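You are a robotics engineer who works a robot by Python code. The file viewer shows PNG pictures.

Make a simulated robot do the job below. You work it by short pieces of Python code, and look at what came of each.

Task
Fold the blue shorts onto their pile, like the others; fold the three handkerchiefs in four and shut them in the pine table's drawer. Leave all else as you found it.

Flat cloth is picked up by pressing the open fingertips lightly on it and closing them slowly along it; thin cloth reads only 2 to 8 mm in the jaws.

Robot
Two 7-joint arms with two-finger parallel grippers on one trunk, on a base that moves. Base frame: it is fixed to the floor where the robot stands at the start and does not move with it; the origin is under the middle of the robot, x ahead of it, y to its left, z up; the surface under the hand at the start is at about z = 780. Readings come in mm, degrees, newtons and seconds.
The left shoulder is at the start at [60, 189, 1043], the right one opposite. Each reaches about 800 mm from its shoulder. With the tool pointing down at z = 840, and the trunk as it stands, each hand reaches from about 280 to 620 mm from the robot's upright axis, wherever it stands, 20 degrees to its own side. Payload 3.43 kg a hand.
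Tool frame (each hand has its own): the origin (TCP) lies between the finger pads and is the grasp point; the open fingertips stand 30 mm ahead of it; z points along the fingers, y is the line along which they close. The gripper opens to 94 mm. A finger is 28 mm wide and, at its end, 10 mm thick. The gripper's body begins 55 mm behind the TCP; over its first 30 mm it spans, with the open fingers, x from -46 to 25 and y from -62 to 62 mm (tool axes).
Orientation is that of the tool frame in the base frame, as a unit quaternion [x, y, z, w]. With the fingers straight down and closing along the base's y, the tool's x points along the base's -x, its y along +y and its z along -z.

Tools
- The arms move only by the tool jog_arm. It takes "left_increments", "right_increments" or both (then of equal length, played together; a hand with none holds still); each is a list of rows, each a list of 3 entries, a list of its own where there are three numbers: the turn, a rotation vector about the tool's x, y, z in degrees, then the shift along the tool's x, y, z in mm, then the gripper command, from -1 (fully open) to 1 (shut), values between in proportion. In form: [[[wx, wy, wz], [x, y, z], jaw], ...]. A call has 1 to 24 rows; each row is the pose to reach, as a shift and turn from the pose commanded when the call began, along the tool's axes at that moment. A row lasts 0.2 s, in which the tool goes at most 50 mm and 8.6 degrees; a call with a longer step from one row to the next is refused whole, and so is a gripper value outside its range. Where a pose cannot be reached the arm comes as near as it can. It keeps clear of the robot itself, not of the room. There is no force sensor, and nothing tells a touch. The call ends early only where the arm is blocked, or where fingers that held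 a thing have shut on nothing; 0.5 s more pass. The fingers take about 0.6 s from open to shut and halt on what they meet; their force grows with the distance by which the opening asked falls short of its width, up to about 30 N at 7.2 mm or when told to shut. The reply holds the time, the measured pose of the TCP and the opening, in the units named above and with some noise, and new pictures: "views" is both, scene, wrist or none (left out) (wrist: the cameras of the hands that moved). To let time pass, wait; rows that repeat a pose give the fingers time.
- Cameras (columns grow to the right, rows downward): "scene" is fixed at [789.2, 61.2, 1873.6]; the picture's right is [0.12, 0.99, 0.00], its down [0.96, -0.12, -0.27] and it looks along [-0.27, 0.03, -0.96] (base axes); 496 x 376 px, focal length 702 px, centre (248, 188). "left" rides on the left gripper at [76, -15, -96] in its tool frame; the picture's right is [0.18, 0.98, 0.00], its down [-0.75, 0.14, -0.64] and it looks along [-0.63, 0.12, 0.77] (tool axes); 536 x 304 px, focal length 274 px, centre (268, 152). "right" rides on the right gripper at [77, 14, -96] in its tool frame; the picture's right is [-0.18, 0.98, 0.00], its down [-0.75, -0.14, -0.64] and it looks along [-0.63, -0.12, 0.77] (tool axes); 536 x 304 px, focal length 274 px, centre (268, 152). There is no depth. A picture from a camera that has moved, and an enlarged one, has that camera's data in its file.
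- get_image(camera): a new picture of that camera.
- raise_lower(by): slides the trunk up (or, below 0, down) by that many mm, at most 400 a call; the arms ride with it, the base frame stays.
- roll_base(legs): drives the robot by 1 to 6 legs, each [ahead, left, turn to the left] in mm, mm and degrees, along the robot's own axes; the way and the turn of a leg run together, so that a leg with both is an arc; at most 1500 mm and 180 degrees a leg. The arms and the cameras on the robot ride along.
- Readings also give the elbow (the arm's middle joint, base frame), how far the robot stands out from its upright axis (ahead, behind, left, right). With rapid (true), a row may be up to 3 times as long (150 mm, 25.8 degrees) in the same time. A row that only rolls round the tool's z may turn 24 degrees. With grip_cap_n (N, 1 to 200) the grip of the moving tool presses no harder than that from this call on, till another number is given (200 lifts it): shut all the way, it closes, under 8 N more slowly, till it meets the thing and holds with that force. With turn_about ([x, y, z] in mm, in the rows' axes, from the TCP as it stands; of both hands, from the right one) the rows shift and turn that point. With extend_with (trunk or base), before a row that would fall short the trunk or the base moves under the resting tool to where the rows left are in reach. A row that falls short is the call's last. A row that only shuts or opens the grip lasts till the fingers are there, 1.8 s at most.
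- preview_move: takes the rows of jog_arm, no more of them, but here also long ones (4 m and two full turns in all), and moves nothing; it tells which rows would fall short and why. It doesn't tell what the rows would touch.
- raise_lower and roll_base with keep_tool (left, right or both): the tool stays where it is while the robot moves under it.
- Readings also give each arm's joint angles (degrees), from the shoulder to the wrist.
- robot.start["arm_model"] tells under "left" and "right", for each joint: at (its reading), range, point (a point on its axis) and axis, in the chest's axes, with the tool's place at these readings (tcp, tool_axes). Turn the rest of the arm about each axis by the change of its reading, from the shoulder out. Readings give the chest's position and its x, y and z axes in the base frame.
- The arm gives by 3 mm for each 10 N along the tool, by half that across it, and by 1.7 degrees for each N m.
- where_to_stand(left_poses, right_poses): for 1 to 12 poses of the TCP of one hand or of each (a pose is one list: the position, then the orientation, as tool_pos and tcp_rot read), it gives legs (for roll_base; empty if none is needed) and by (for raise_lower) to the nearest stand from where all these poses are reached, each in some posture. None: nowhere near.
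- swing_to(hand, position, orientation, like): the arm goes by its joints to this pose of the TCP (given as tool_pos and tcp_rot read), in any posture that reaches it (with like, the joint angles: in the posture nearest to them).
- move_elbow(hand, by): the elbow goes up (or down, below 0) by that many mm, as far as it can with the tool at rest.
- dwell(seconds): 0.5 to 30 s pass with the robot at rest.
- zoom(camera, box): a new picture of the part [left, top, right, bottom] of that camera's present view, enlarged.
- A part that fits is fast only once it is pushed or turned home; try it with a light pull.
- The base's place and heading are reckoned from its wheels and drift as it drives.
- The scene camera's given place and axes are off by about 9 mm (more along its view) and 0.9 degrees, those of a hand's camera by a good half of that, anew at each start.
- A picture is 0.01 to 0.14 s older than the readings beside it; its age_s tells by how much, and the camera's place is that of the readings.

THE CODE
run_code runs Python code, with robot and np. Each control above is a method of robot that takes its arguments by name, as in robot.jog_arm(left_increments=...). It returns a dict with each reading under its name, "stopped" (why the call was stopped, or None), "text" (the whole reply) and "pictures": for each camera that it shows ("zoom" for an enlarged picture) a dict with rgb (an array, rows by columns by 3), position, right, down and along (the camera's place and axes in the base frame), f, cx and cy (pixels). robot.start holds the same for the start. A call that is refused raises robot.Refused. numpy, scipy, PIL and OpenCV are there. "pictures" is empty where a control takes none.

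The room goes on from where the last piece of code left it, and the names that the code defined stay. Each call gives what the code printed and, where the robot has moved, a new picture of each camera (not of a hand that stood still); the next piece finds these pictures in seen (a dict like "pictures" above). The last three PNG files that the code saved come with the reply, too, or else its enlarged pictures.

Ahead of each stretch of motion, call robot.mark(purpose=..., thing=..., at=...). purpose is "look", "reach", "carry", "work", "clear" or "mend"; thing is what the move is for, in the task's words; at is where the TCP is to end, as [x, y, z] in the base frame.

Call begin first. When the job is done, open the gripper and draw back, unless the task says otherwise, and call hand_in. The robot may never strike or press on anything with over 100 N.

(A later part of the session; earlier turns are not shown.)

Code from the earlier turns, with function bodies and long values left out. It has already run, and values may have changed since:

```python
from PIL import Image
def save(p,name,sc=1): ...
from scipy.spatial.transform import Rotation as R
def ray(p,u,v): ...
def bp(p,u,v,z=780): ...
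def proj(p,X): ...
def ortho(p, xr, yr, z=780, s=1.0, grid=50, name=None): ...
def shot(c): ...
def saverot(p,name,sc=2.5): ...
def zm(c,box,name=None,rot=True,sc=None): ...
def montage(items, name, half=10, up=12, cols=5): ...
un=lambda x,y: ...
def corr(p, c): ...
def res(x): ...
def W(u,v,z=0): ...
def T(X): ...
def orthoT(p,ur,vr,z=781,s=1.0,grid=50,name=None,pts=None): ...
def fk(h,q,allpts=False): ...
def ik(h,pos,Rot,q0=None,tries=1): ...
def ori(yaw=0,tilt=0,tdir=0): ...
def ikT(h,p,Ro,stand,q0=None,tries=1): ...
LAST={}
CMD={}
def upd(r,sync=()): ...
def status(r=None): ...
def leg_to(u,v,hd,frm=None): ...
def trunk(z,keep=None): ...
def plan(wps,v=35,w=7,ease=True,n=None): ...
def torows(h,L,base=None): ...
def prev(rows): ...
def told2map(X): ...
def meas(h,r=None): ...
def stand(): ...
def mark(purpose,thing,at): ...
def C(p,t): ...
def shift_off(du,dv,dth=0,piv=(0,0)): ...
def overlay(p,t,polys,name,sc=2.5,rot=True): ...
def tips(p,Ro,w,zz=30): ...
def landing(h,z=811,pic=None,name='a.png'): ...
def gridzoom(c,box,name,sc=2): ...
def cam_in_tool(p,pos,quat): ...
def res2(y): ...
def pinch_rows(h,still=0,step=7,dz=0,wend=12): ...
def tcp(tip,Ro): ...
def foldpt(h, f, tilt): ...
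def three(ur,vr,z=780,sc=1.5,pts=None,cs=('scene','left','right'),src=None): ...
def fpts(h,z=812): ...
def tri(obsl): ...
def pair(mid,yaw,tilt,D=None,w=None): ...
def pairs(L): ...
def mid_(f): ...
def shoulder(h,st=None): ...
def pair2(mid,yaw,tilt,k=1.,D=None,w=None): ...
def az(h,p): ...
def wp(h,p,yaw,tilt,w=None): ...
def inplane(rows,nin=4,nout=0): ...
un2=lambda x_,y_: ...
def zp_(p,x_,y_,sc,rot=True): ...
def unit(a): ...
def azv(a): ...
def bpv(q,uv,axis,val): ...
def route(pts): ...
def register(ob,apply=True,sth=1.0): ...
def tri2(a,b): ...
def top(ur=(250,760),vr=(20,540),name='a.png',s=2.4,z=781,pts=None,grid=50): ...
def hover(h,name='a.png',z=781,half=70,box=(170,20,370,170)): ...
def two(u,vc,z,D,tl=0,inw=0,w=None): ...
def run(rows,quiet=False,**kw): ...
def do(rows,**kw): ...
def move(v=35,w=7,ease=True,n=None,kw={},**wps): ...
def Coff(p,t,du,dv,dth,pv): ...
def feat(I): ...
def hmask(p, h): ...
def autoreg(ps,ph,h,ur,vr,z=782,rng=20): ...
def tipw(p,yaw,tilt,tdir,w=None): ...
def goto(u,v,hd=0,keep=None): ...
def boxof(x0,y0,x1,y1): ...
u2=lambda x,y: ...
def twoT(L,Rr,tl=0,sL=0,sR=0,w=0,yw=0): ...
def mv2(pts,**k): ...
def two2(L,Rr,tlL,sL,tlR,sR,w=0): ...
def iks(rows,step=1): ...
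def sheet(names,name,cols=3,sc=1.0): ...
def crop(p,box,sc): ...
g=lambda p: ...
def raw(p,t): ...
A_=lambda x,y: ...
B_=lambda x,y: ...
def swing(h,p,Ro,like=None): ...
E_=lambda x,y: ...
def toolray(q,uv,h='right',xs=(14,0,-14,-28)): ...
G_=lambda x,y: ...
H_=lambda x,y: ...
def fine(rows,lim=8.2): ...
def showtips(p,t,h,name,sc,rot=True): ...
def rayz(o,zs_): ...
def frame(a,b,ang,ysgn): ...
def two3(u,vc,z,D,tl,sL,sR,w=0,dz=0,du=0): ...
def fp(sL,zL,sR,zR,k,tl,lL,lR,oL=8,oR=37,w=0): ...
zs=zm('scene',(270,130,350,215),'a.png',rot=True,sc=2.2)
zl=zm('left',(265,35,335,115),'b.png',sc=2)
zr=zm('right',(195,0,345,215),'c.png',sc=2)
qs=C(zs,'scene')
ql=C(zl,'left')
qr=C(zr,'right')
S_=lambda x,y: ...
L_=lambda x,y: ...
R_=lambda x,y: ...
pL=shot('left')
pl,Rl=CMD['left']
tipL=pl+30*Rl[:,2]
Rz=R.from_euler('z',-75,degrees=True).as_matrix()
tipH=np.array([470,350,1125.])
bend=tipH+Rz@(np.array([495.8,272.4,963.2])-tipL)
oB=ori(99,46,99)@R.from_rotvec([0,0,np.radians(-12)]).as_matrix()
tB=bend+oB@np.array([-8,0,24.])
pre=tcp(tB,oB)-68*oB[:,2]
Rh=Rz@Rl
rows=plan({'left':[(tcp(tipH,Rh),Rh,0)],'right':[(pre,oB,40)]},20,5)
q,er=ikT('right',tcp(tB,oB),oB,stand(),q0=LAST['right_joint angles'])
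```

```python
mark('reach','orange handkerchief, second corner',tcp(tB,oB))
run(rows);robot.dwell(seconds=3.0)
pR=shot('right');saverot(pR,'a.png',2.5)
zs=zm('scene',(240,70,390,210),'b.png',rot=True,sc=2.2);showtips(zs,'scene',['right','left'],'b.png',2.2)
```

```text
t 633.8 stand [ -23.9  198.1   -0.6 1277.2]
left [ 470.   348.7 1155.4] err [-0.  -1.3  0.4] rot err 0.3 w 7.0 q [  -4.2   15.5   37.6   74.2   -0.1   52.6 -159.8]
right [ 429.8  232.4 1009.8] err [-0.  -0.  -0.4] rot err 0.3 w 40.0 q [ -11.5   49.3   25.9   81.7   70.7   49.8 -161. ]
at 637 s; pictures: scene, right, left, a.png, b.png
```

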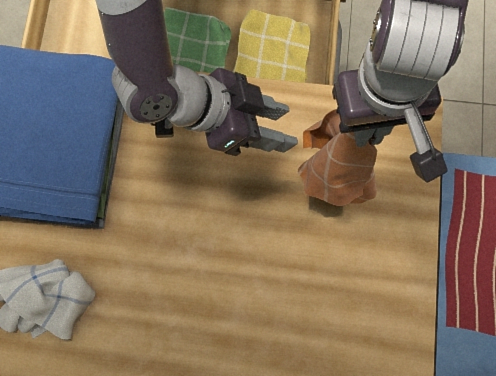

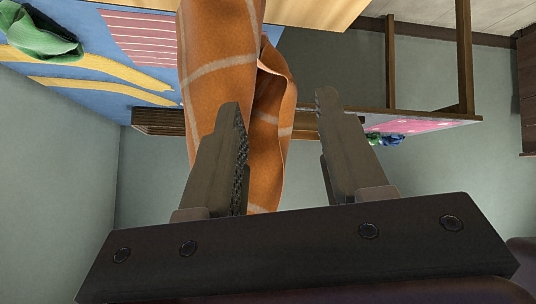

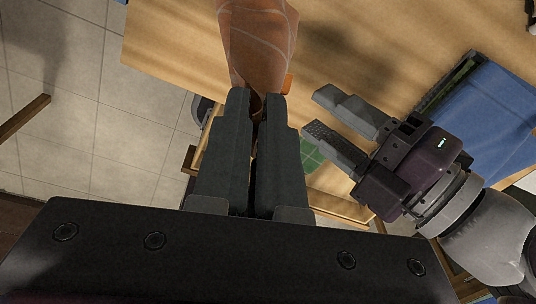

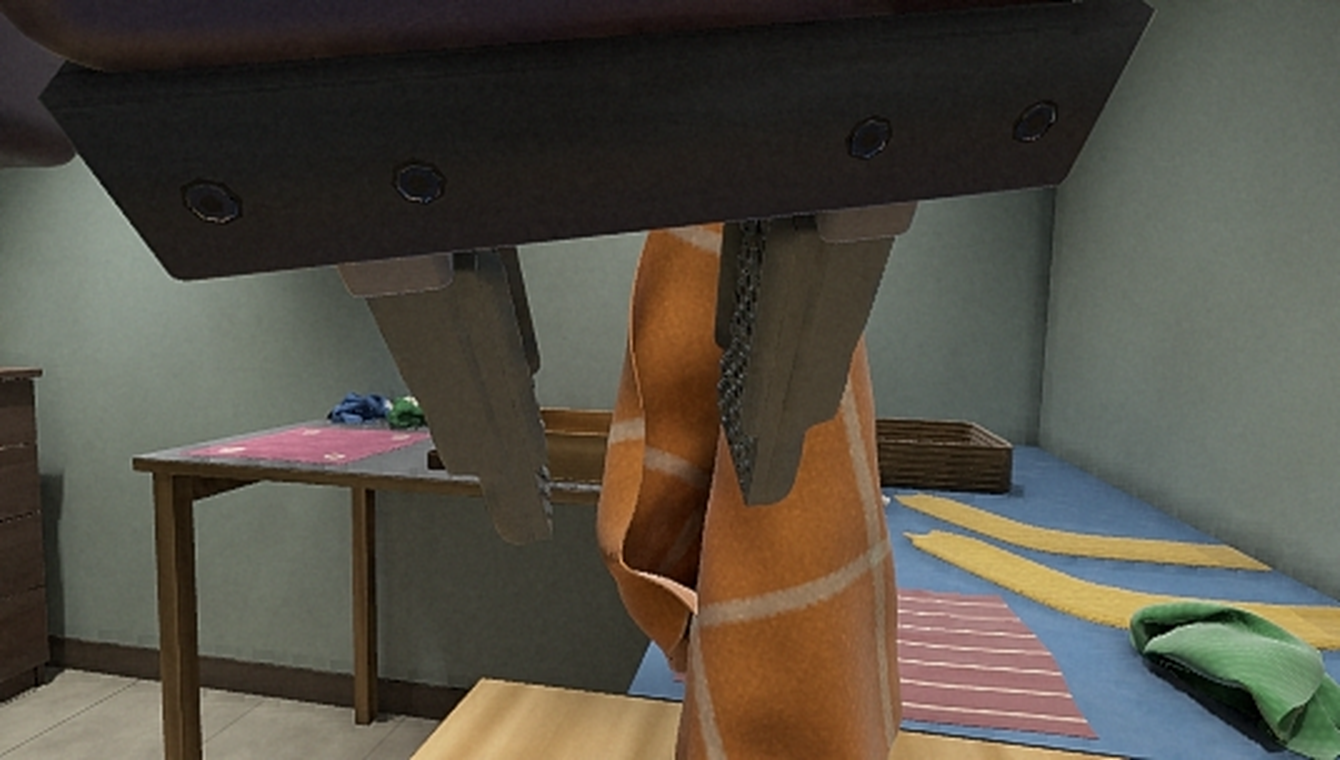

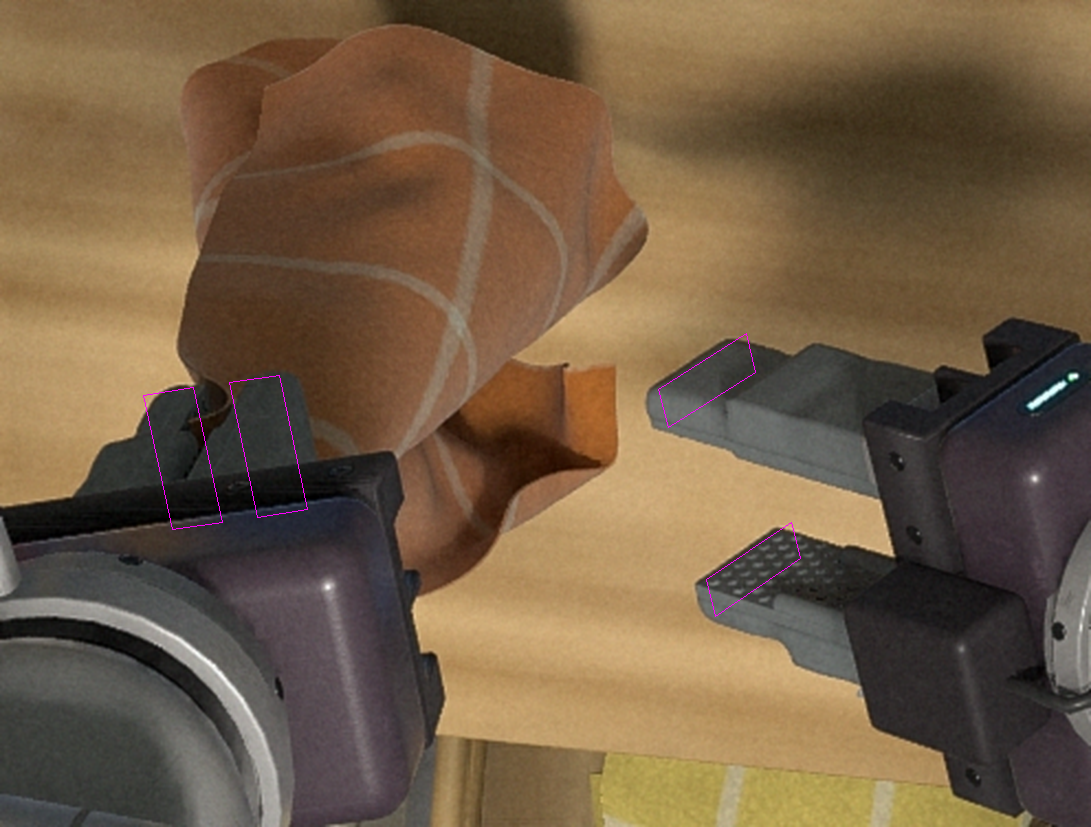

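```python
zr=zm('right',boxof(540,380,780,700),'a.png',sc=2)
Image.open('a.png').point(lambda x:min(255,int(255*(x/255)**0.75*1.05))).save('a.png')
qs=C(zs,'scene');qr=C(pR,'right');p,Ro=meas('right')
R_=lambda x,y:(qr,un(x,y))
for nm,a_,b_ in[('H',(615,366),(697,612)),('H2',(566,365),(695,592)),('bend',(612,463),(622,555)),('line',(508,515),(642,425)),('lobe',(640,220),(697,620))]:
    X,r=tri([S_(*a_),R_(*b_)]);print(nm,X,r,'tool',Ro.T@(X-p))
```

```text
H [435.3 285.  944. ] [array([-0.3,  2. ]), array([1.4, 0.6])] tool [ 14.7 -11.2  82.3]
H2 [433.6 296.7 944.5] [array([-0.1,  0.7]), array([0.5, 0.2])] tool [  6.5 -13.2  90.5]
bend [415.4 282.8 958.5] [array([-0. ,  0.8]), array([0.6, 0.2])] tool [-0.3  6.1 73.1]
line [413.9 303.9 991.2] [array([0.2, 4.1]), array([2.6, 1. ])] tool [-37.3  -3.6  65.6]
lobe [452.2 283.1 937.6] [array([  3.6, -30.7]), array([-23.3,  -9.4])] tool [ 25.8 -25.6  83.5]
at 637 s; pictures: a.png
```

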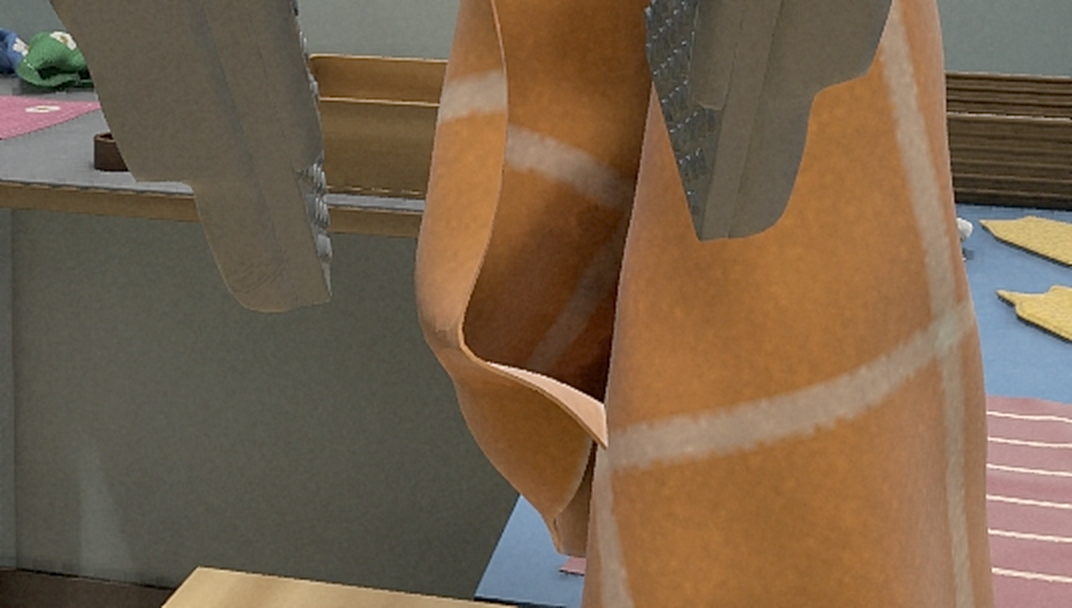

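```python
pc,Rc=CMD['right']
pg=pc+Rc@np.array([-4,1.5,64.])
mark('reach','orange handkerchief, second corner',pg)
move(v=13,right=[(pg,Rc,35)])
zr=zm('right',boxof(440,220,860,640),'a.png',sc=2)
Image.open('a.png').point(lambda x:min(255,int(255*(x/255)**0.75*1.05))).save('a.png')
zs=zm('scene',(250,90,370,200),'b.png',rot=True,sc=2.2)
```

```text
7 rows: every row is in reach
t 638.8 stand [ -23.9  198.1   -0.6 1277.2]
left [ 469.8  348.9 1155.3] err [-0.2 -1.1  0.3] rot err 0.3 w 7.0 q [  -4.2   15.5   37.7   74.2   -0.1   52.5 -159.7]
right [419.5 280.  968.1] err [-0.4 -0.  -0.3] rot err 0.1 w 36.6 q [ -18.2   55.5   27.8   75.9   78.6   46.6 -163.3]
at 639 s; pictures: scene, right, a.png, b.png
```

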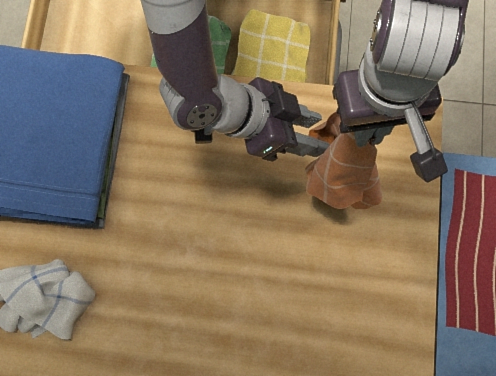

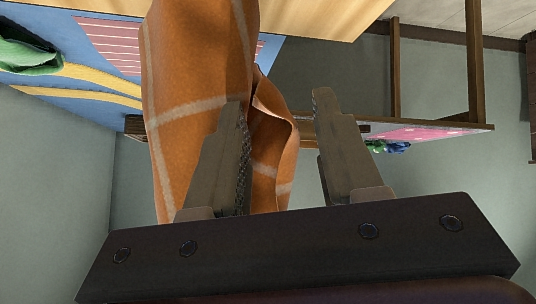

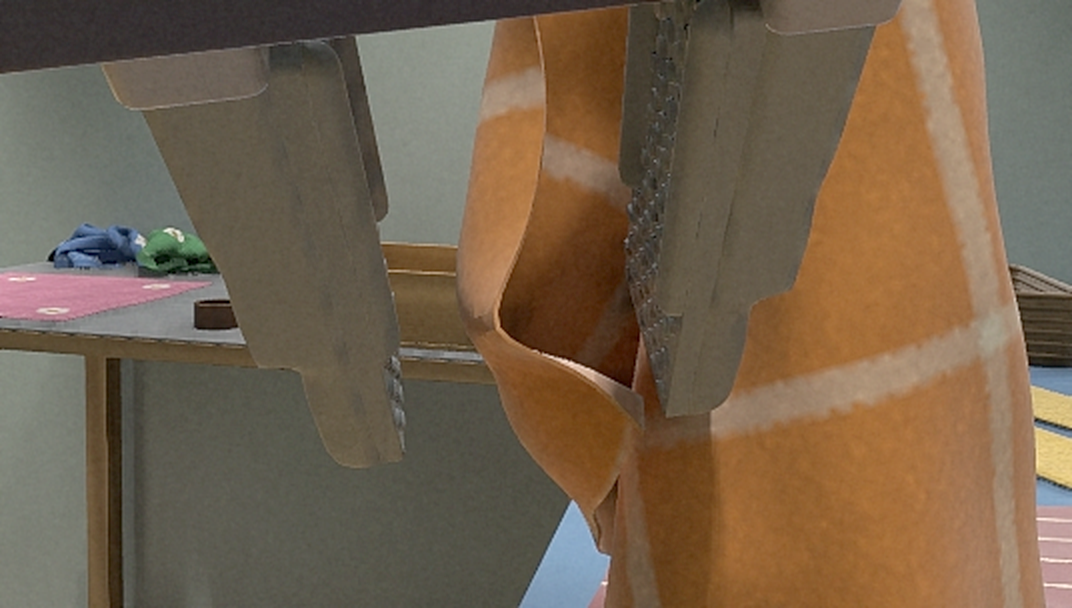

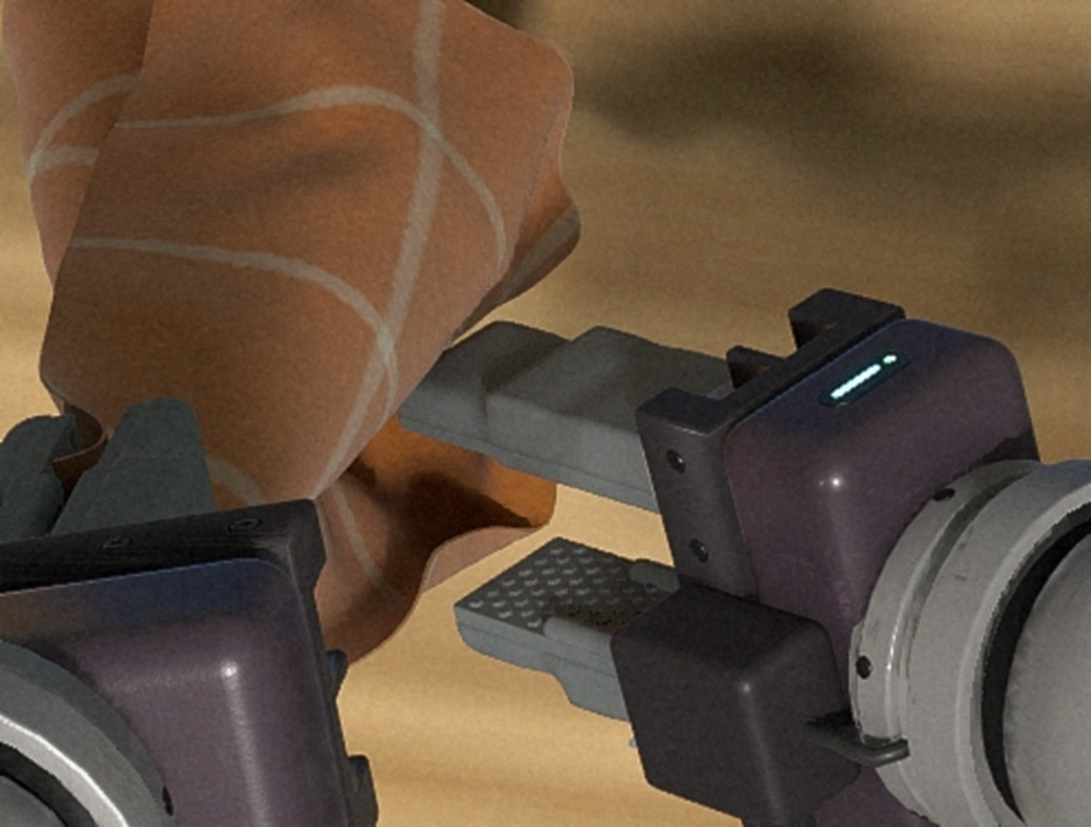

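```python
qs=C(zs,'scene');qr=C(zr,'right');p,Ro=meas('right')
R_=lambda x,y:(qr,zp_(zr,x,y,2))
for nm,a_,b_ in[('bend',(545,524),(497,325)),('line',(428,580),(545,85))]:
    X,r=tri([S_(*a_),R_(*b_)]);print(nm,X,r,'tool',Ro.T@(X-p))
print(toolray(qr,R_(642,428)[1],'right',xs=(24,18,14,8)).round(1))
```

```text
bend [412.9 291.9 954.6] [array([0.3, 5.4]), array([7.2, 2.8])] tool [-0.2  4.8 18.6]
line [414.2 310.1 990.3] [array([0.8, 8.4]), array([9.8, 3.9])] tool [-36.5  -7.2   6.6]
[[ 24.  -12.7  11.6]
 [ 18.  -14.8  23.6]
 [ 14.  -16.2  31.6]
 [  8.  -18.3  43.5]]
at 639 s; pictures: none, as the robot has not moved
```

```python
pc,Rc=CMD['right']
run({'right':[(pc+Rc@np.array([0,0,2.]),Rc,29),(pc+Rc@np.array([0,0,5.]),Rc,22),(pc+Rc@np.array([0,0,5.]),Rc,14),(pc+Rc@np.array([0,0,5.]),Rc,0)]})
zr=zm('right',boxof(440,220,860,640),'a.png',sc=2)
Image.open('a.png').point(lambda x:min(255,int(255*(x/255)**0.75*1.05))).save('a.png')
zs=zm('scene',(250,90,370,200),'b.png',rot=True,sc=2.2)
```

```text
t 641.0 stand [ -23.9  198.1   -0.6 1277.2]
left [ 470.   348.8 1155.3] err [-0.  -1.2  0.3] rot err 0.3 w 7.0 q [  -4.2   15.5   37.7   74.2   -0.1   52.5 -159.7]
right [419.4 283.7 965.4] err [0.  0.2 0.5] rot err 0.2 w 1.9 q [ -18.6   56.2   27.5   75.2   78.5   46.5 -162.6]
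at 641 s; pictures: scene, right, a.png, b.png
```

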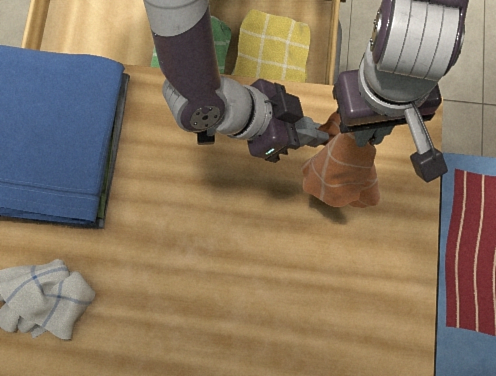

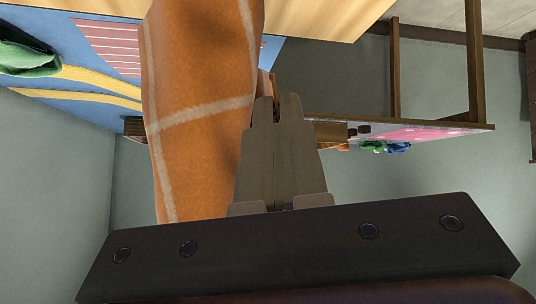

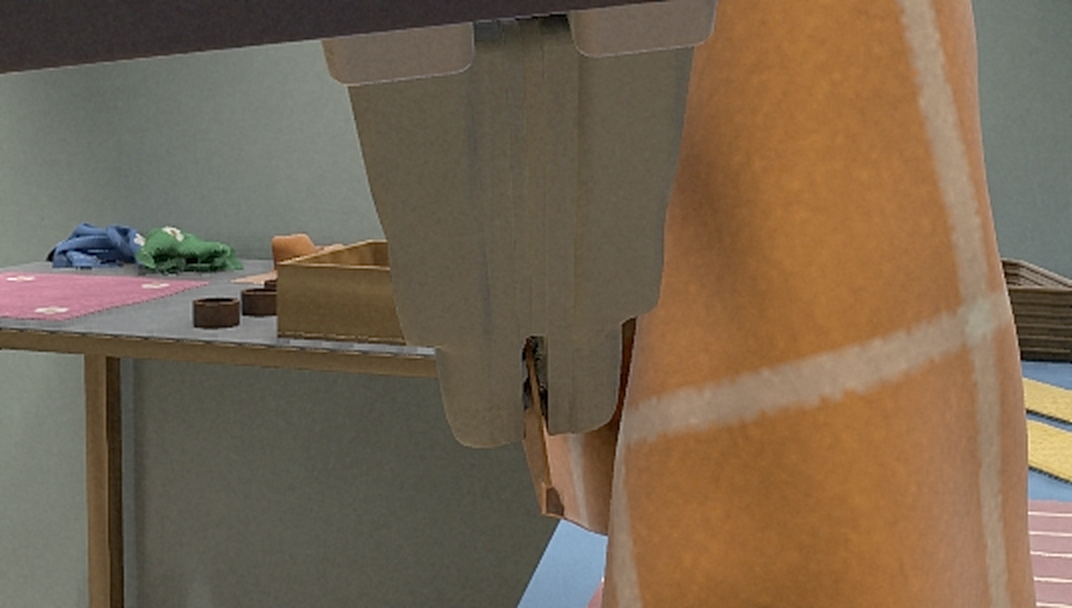

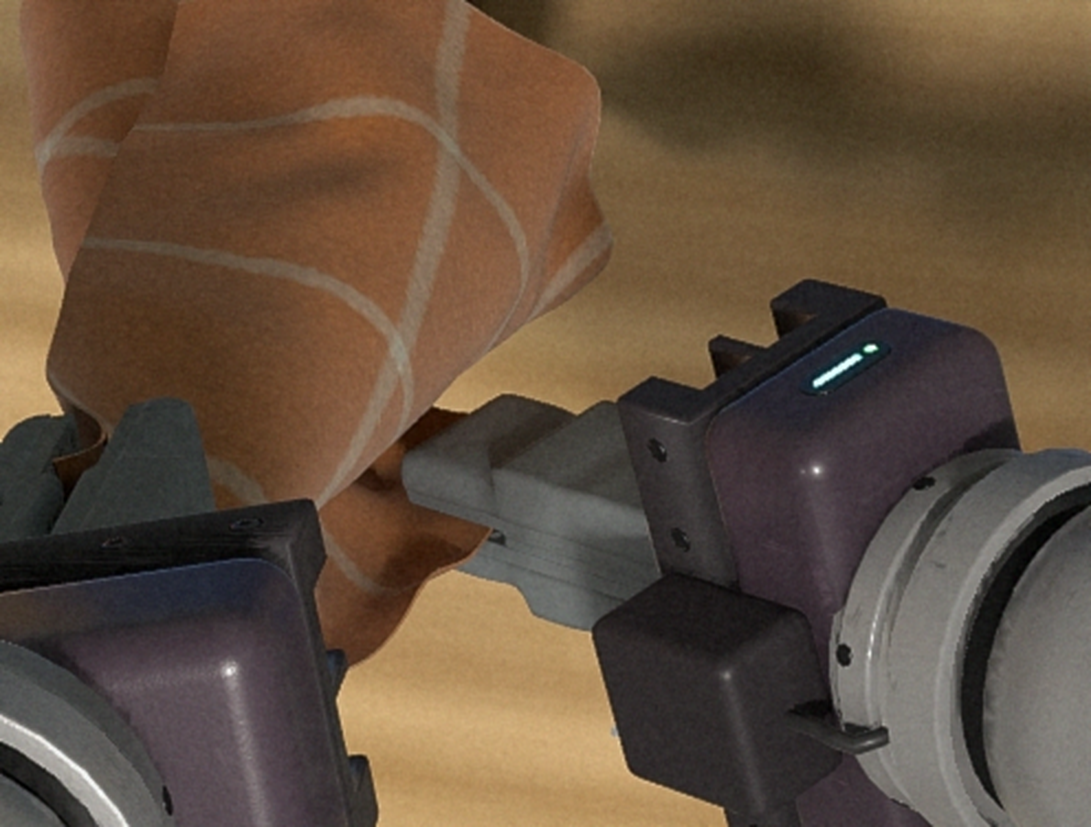

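```python
l,r=two3(470,272,1060,214,6,-22,18)
mark('work','orange handkerchief',(470,272,1090))
rows=plan({'left':[tipw((462,368,1105),-135,4,90,0),tipw((462,376,1080),-108,14,80,0),l],'right':[tipw((428,245,968),96,28,96,0),tipw((448,190,1015),92,3,92,0),r]},24,6.5);iks(rows,4);do(rows)
robot.dwell(seconds=1.0)
zs=zm('scene',(180,50,420,250),'a.png',rot=True,sc=2.2)
pR=shot('right');saverot(pR,'b.png',2);pL=shot('left');saverot(pL,'c.png',2)
```

```text
left [  -4.   17.   37.   73.   -0.   53. -157.] 0.0
left [  -4.   17.   40.   74.   -5.   50. -129.] 0.0
left [ -8.  17.  44.  74. -17.  46. -92.] 0.0
left [-12.  18.  49.  70. -31.  46. -56.] 0.0
left [-12.  19.  50.  69. -32.  46. -52.] 0.0
right [ -18.   56.   27.   76.   76.   45. -160.] 0.0
right [ -18.   49.   20.   86.   60.   33. -133.] 0.0
right [-22.  46.  10.  91.  12.  32. -82.] 0.0
right [-29.  46.   6.  86. -23.  47. -45.] 0.0
right [-30.  46.   6.  85. -25.  50. -43.] 0.0
14 rows: left hand would fall short: row 14 (row 14: the arm would meet the other arm; short by 3.0 mm and 3.0 degrees; another posture of the arm reaches the last pose; with extend_with the robot looks for a place from which the rows are in reach)
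right hand would fall short: row 13, 14 (row 13: the arm would meet the other arm; short by 11.0 mm and 5.0 degrees; another posture of the arm reaches the last pose; with extend_with the robot looks for a place from which the rows are in reach)
Traceback (most recent call last):
  File "code251", line 3, in <module>
    rows=plan({'left':[tipw((462,368,1105),-135,4,90,0),tipw((462,376,1080),-108,14,80,0),l],'right':[tipw((428,245,968),96,28,96,0),tipw((448,190,1015),92,3,92,0),r]},24,6.5);iks(rows,4);do(rows)
                                                                                                                                                                                            ~~^^^^^^
  File "code87", line 18, in do
    if 'every row' not in r['text']: raise Exception('not in reach')
                                     ^^^^^^^^^^^^^^^^^^^^^^^^^^^^^^^
Exception: not in reach
at 641 s; pictures: scene
```

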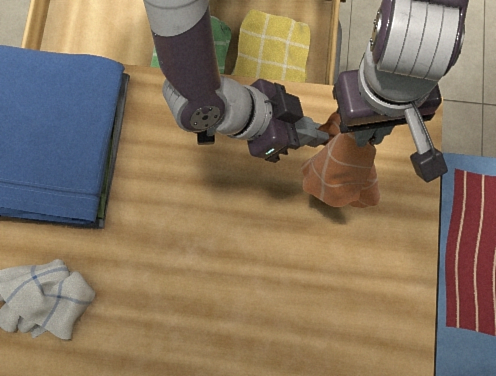

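```python
l,r=two3(470,272,1060,216,6,-18,12)
rows=plan({'left':[tipw((462,368,1105),-135,3,90,0),tipw((462,376,1080),-108,11,80,0),l],'right':[tipw((428,245,968),96,28,96,0),tipw((448,190,1015),92,6,92,0),r]},24,6.5);do(rows)
robot.dwell(seconds=1.0)
zs=zm('scene',(180,50,420,250),'a.png',rot=True,sc=2.2)
pR=shot('right');saverot(pR,'b.png',2);pL=shot('left');saverot(pL,'c.png',2)
```

```text
14 rows: every row is in reach
t 644.6 stand [ -23.9  198.1   -0.6 1277.4]
left [ 466.2  369.9 1088.5] err [-0.8 -0.8  0.1] rot err 0.2 w 7.8 q [-10.3  16.8  48.2  73.8 -28.5  42.1 -56.7]
right [ 466.7  170.6 1090.1] err [-0.2  0.3  0.9] rot err 0.1 w 1.9 q [-27.6  43.3   5.1  90.8 -20.2  42.5 -47.2]
at 647 s; pictures: scene, right, left, a.png, b.png, c.png
```

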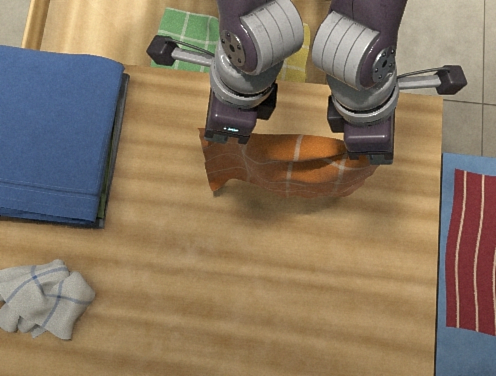

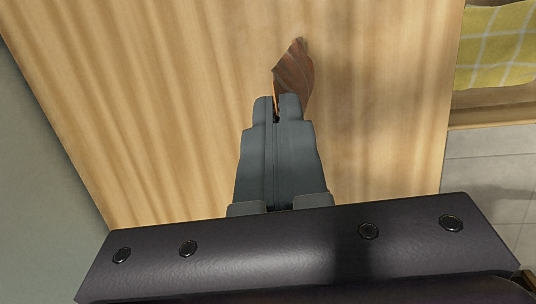

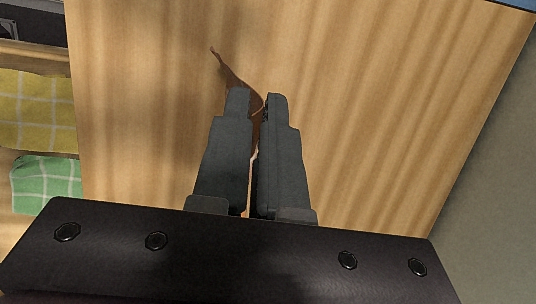

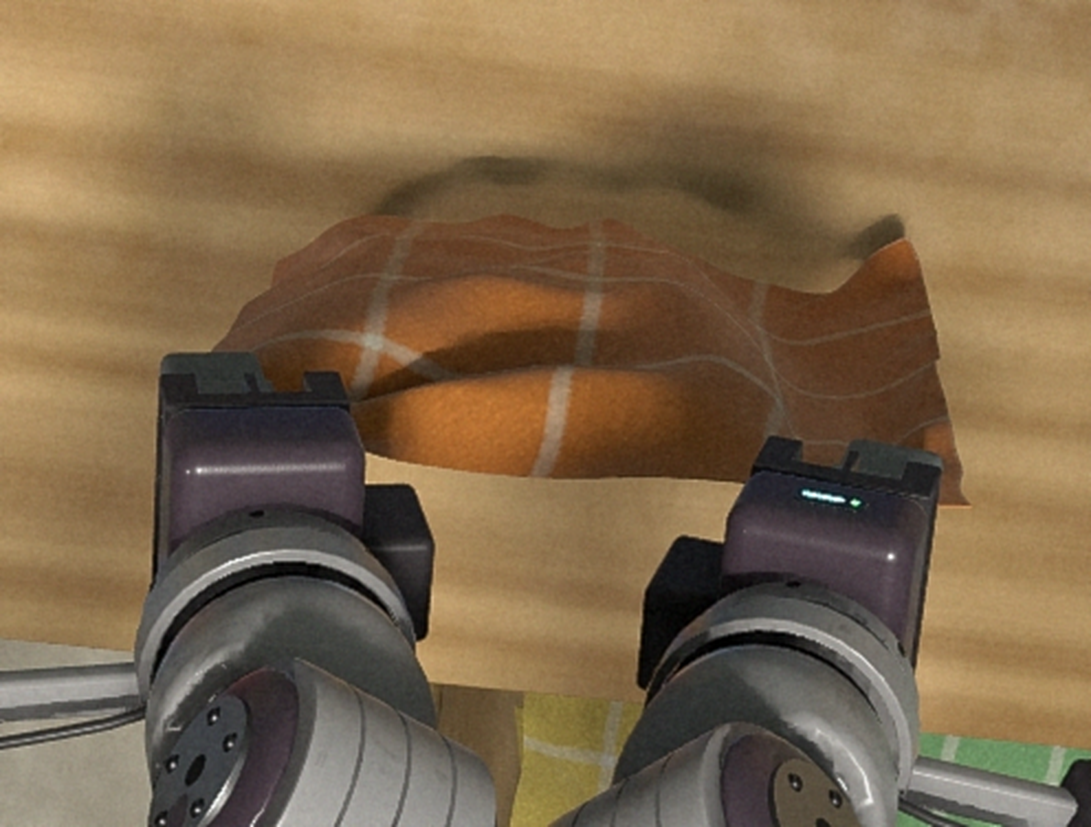

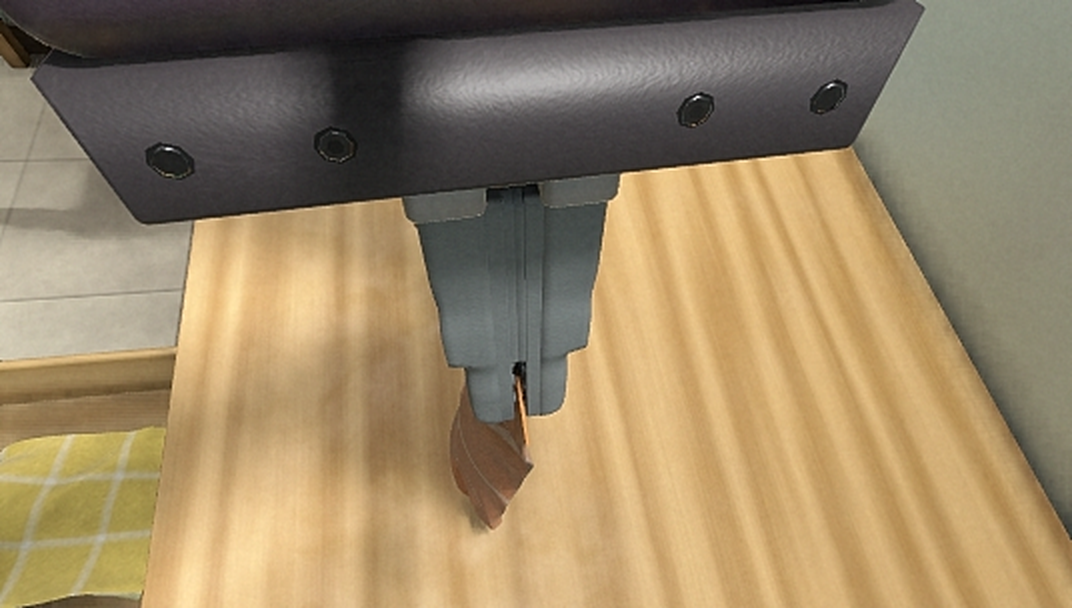

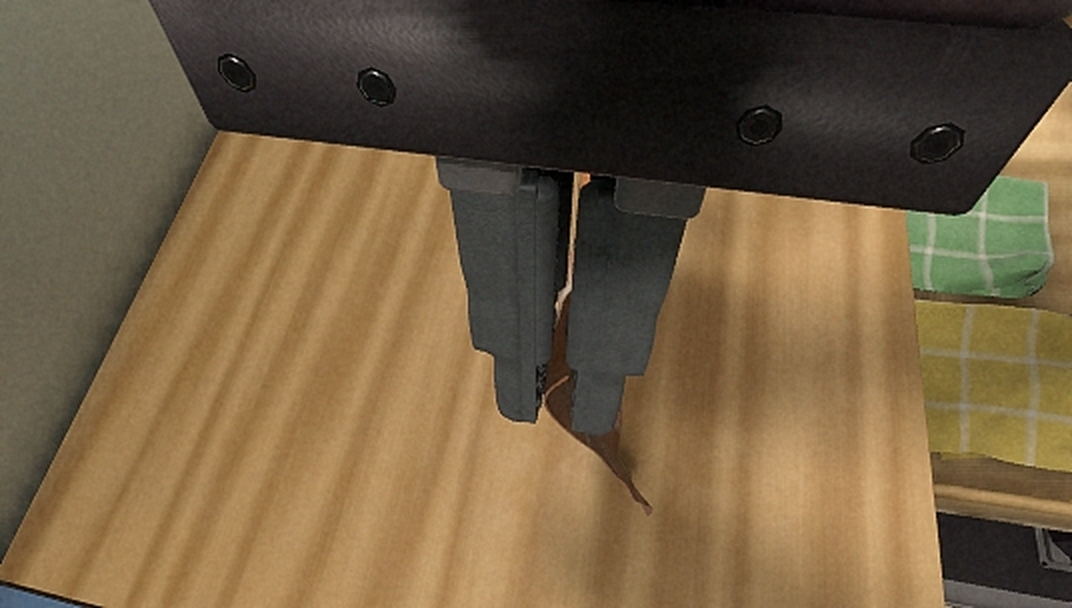

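```python
D=215
pts=[two3(560,268,1042,D,15,-18,12),two3(560,268,1008,D,15,-18,12),two3(522,272,980,D,12,-18,12),two3(465,275,943,D,6,-18,12),two3(398,275,900,D,0,-18,12)]
rows=plan({'left':[a[0] for a in pts],'right':[a[1] for a in pts]},[28,16,18,22,22],5)
mark('work','orange handkerchief',(398,275,930));do(rows)
zt=top((270,640),(80,460),'a.png',s=2.6)
pR=shot('right');saverot(pR,'b.png',2);pL=shot('left');saverot(pL,'c.png',2)
```

```text
16 rows: every row is in reach
t 651.4 stand [ -23.9  198.1   -0.6 1277.4]
left [397.4 373.1 928.3] err [-0.6 -0.2 -0.2] rot err 0.2 w 7.8 q [-11.3  32.6  59.6  69.4 -39.9  27.9 -41. ]
right [397.6 173.9 929.5] err [-0.4  0.1  0.2] rot err 0.2 w 1.9 q [-30.9  57.2  15.9  88.4 -23.7  26.6 -37.9]
at 651 s; pictures: scene, right, left, a.png, b.png, c.png
```

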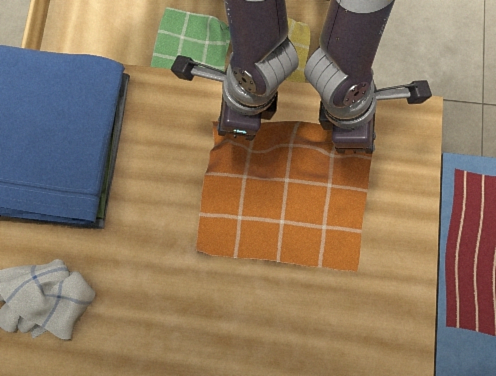

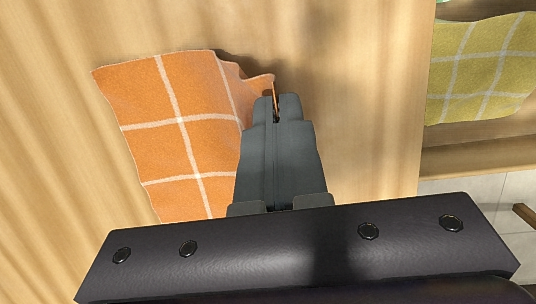

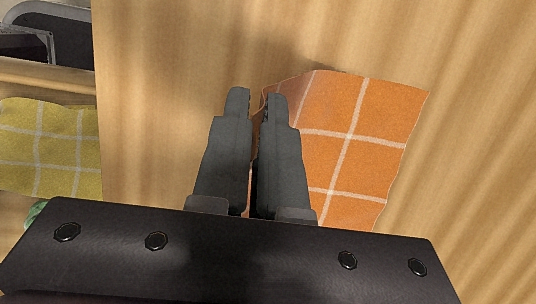

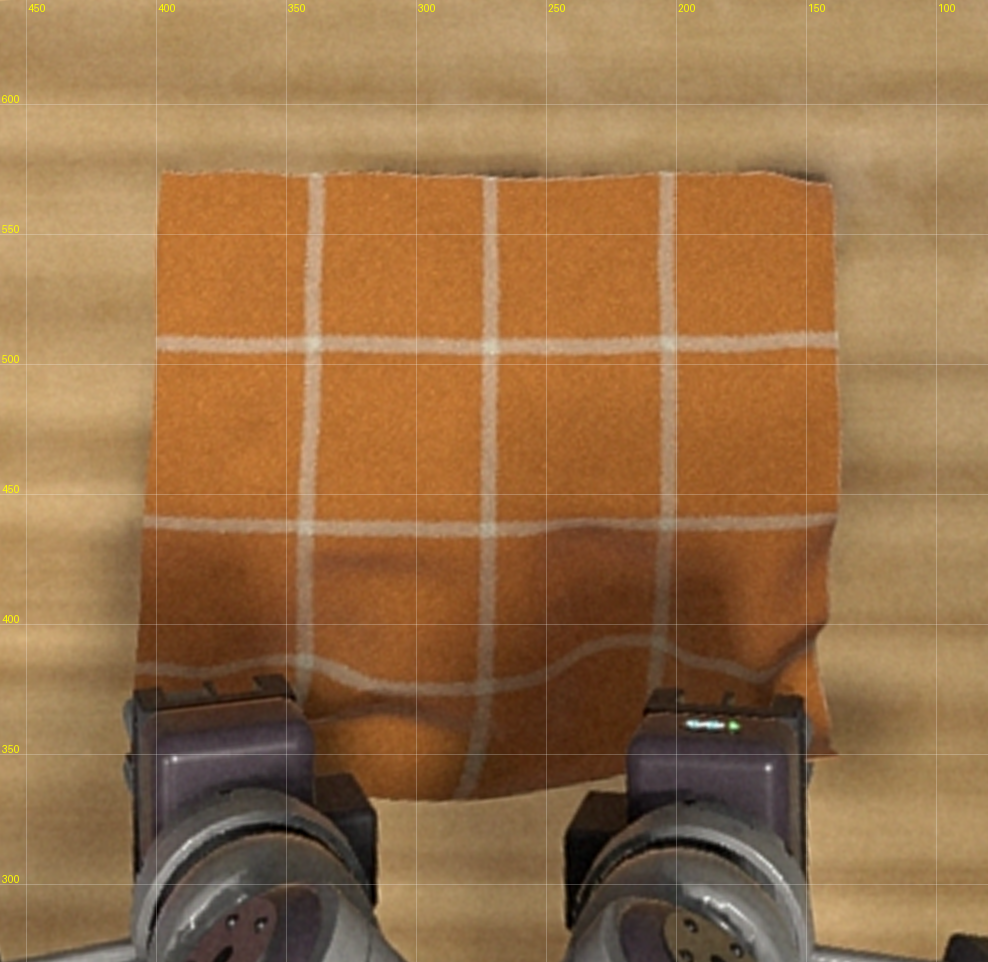

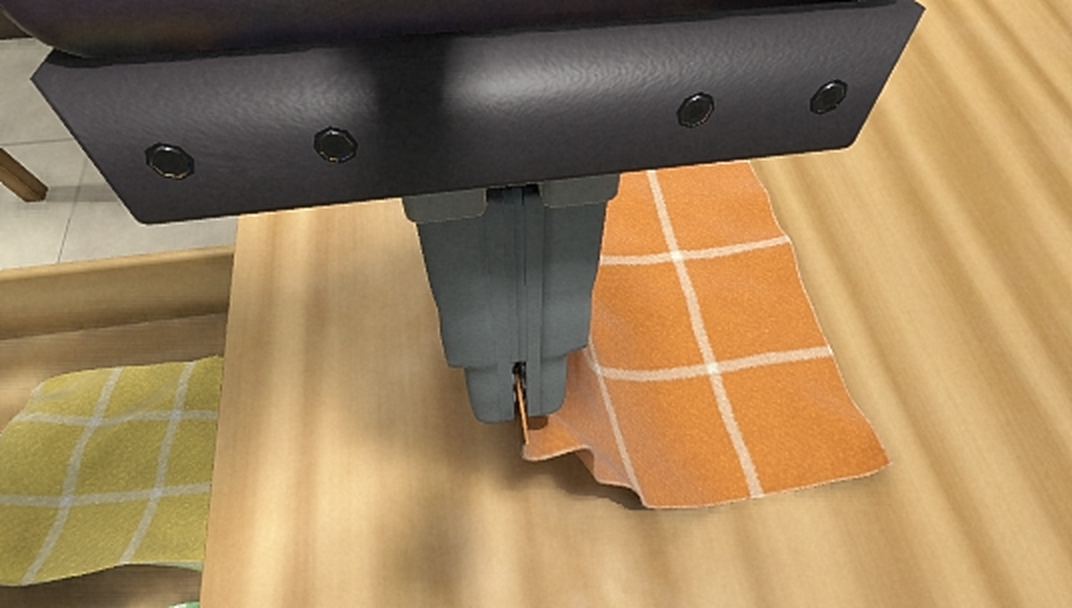

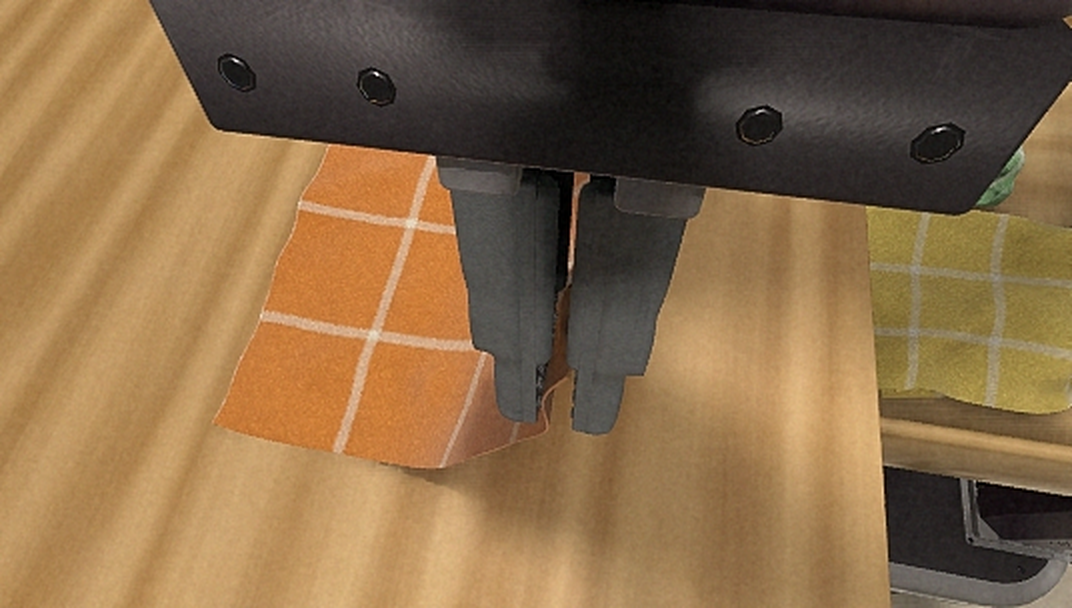

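```python
def fq(uL,zL,uR,zR,tl=0,lL=-18,lR=12,w=0,vc=273,D=216): return twoT((uL,vc+D/2,zL),(uR,vc-D/2,zR),tl,lL,lR,w)
pts=[fq(428,882,430,888),fq(480,858,484,865),fq(518,826,526,830),fq(542,795,551,794,-2)]
rows=plan({'left':[a[0] for a in pts],'right':[a[1] for a in pts]},[16,18,16,12],4);iks(rows,6)
mark('work','orange handkerchief',(546,273,825));do(rows)
zt=top((330,640),(90,450),'a.png',s=2.8)
pR=shot('right');saverot(pR,'b.png',2);pL=shot('left');saverot(pL,'c.png',2)
```

```text
left [-11.  36.  57.  67. -38.  29. -43.] 0.0
left [ -9.  61.  40.  48. -30.  38. -55.] 0.0
left [ -8.  89.  19.  29. -23.  50. -65.] 0.0
left [ -8.  95.  14.  25. -22.  53. -67.] 0.0
right [-30.  59.  15.  86. -23.  28. -40.] 0.0
right [-25.  79.   5.  61. -17.  41. -53.] 0.0
right [-22. 108. -12.  33. -13.  55. -61.] 12.9
right [-22. 110. -12.  30. -12.  55. -62.] 19.0
15 rows: right hand would fall short: row 12, 13, 14, 15 (row 12: joint 6 at its end (1 is at the shoulder); short by 6.0 mm and 0.0 degrees; no clear posture reaches the last pose from here; it does with the base 100.0 mm ahead and 0.0 to the left; it does with the tool turned by [-4.0, -29.0, 6.0] degrees about the base axes; with extend_with the robot looks for a place from which the rows are in reach)
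Traceback (most recent call last):
  File "code254", line 4, in <module>
    mark('work','orange handkerchief',(546,273,825));do(rows)
                                                     ~~^^^^^^
  File "code87", line 18, in do
    if 'every row' not in r['text']: raise Exception('not in reach')
                                     ^^^^^^^^^^^^^^^^^^^^^^^^^^^^^^^
Exception: not in reach
at 651 s; pictures: scene
```

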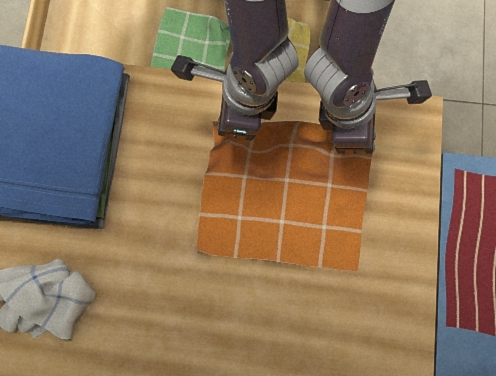

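```python
for tl,lR in[(3,12),(3,8),(6,10)]:
    a=fq(542,795,551,794,tl,lR=lR)
    print(tl,lR,[ (np.round(x[0]),round(x[1])) for x in (ikT('left',a[0][0],a[0][1],stand(),q0=[-8,89,19,29,-23,50,-65]),ikT('right',a[1][0],a[1][1],stand(),q0=[-22,100,-5,40,-13,50,-60]))])
pts=[fq(428,882,430,888),fq(480,858,484,865,1),fq(518,826,526,830,3,lR=11),fq(542,795,551,794,4,lR=10)]
rows=plan({'left':[a[0] for a in pts],'right':[a[1] for a in pts]},[16,18,16,12],4);r=prev(rows)
```

```text
3 12 [(array([ -8.,  86.,  24.,  30., -27.,  44., -60.]), 0), (array([-23., 112., -12.,  27., -15.,  55., -59.]), 6)]
3 8 [(array([ -8.,  86.,  24.,  30., -27.,  44., -60.]), 0), (array([-21., 113., -12.,  25., -10.,  55., -63.]), 1)]
6 10 [(array([ -9.,  82.,  29.,  31., -31.,  39., -56.]), 0), (array([-22., 106.,  -7.,  33., -16.,  48., -57.]), 0)]
14 rows: every row is in reach
at 651 s; pictures: scene
```

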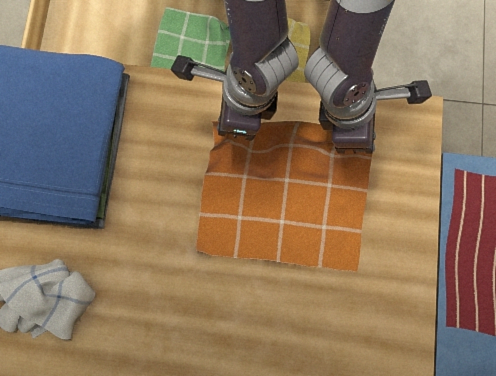

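```python
mark('work','orange handkerchief',(546,273,825));run(rows)
zt=top((330,640),(90,450),'a.png',s=2.8)
pR=shot('right');saverot(pR,'b.png',2);pL=shot('left');saverot(pL,'c.png',2)
```

```text
t 654.8 stand [ -23.9  198.1   -0.6 1272. ]
left [539.4 371.1 823.1] err [-0.6 -0.6 -0.4] rot err 0.4 w 7.8 q [ -8.5  81.2  27.7  33.5 -29.4  40.6 -57.1]
right [549.5 170.3 823.2] err [ 0.6  0.1 -0.3] rot err 0.2 w 1.9 q [-22.5 103.8  -5.2  32.1 -14.   50.3 -58.6]
at 655 s; pictures: scene, right, left, a.png, b.png, c.png
```

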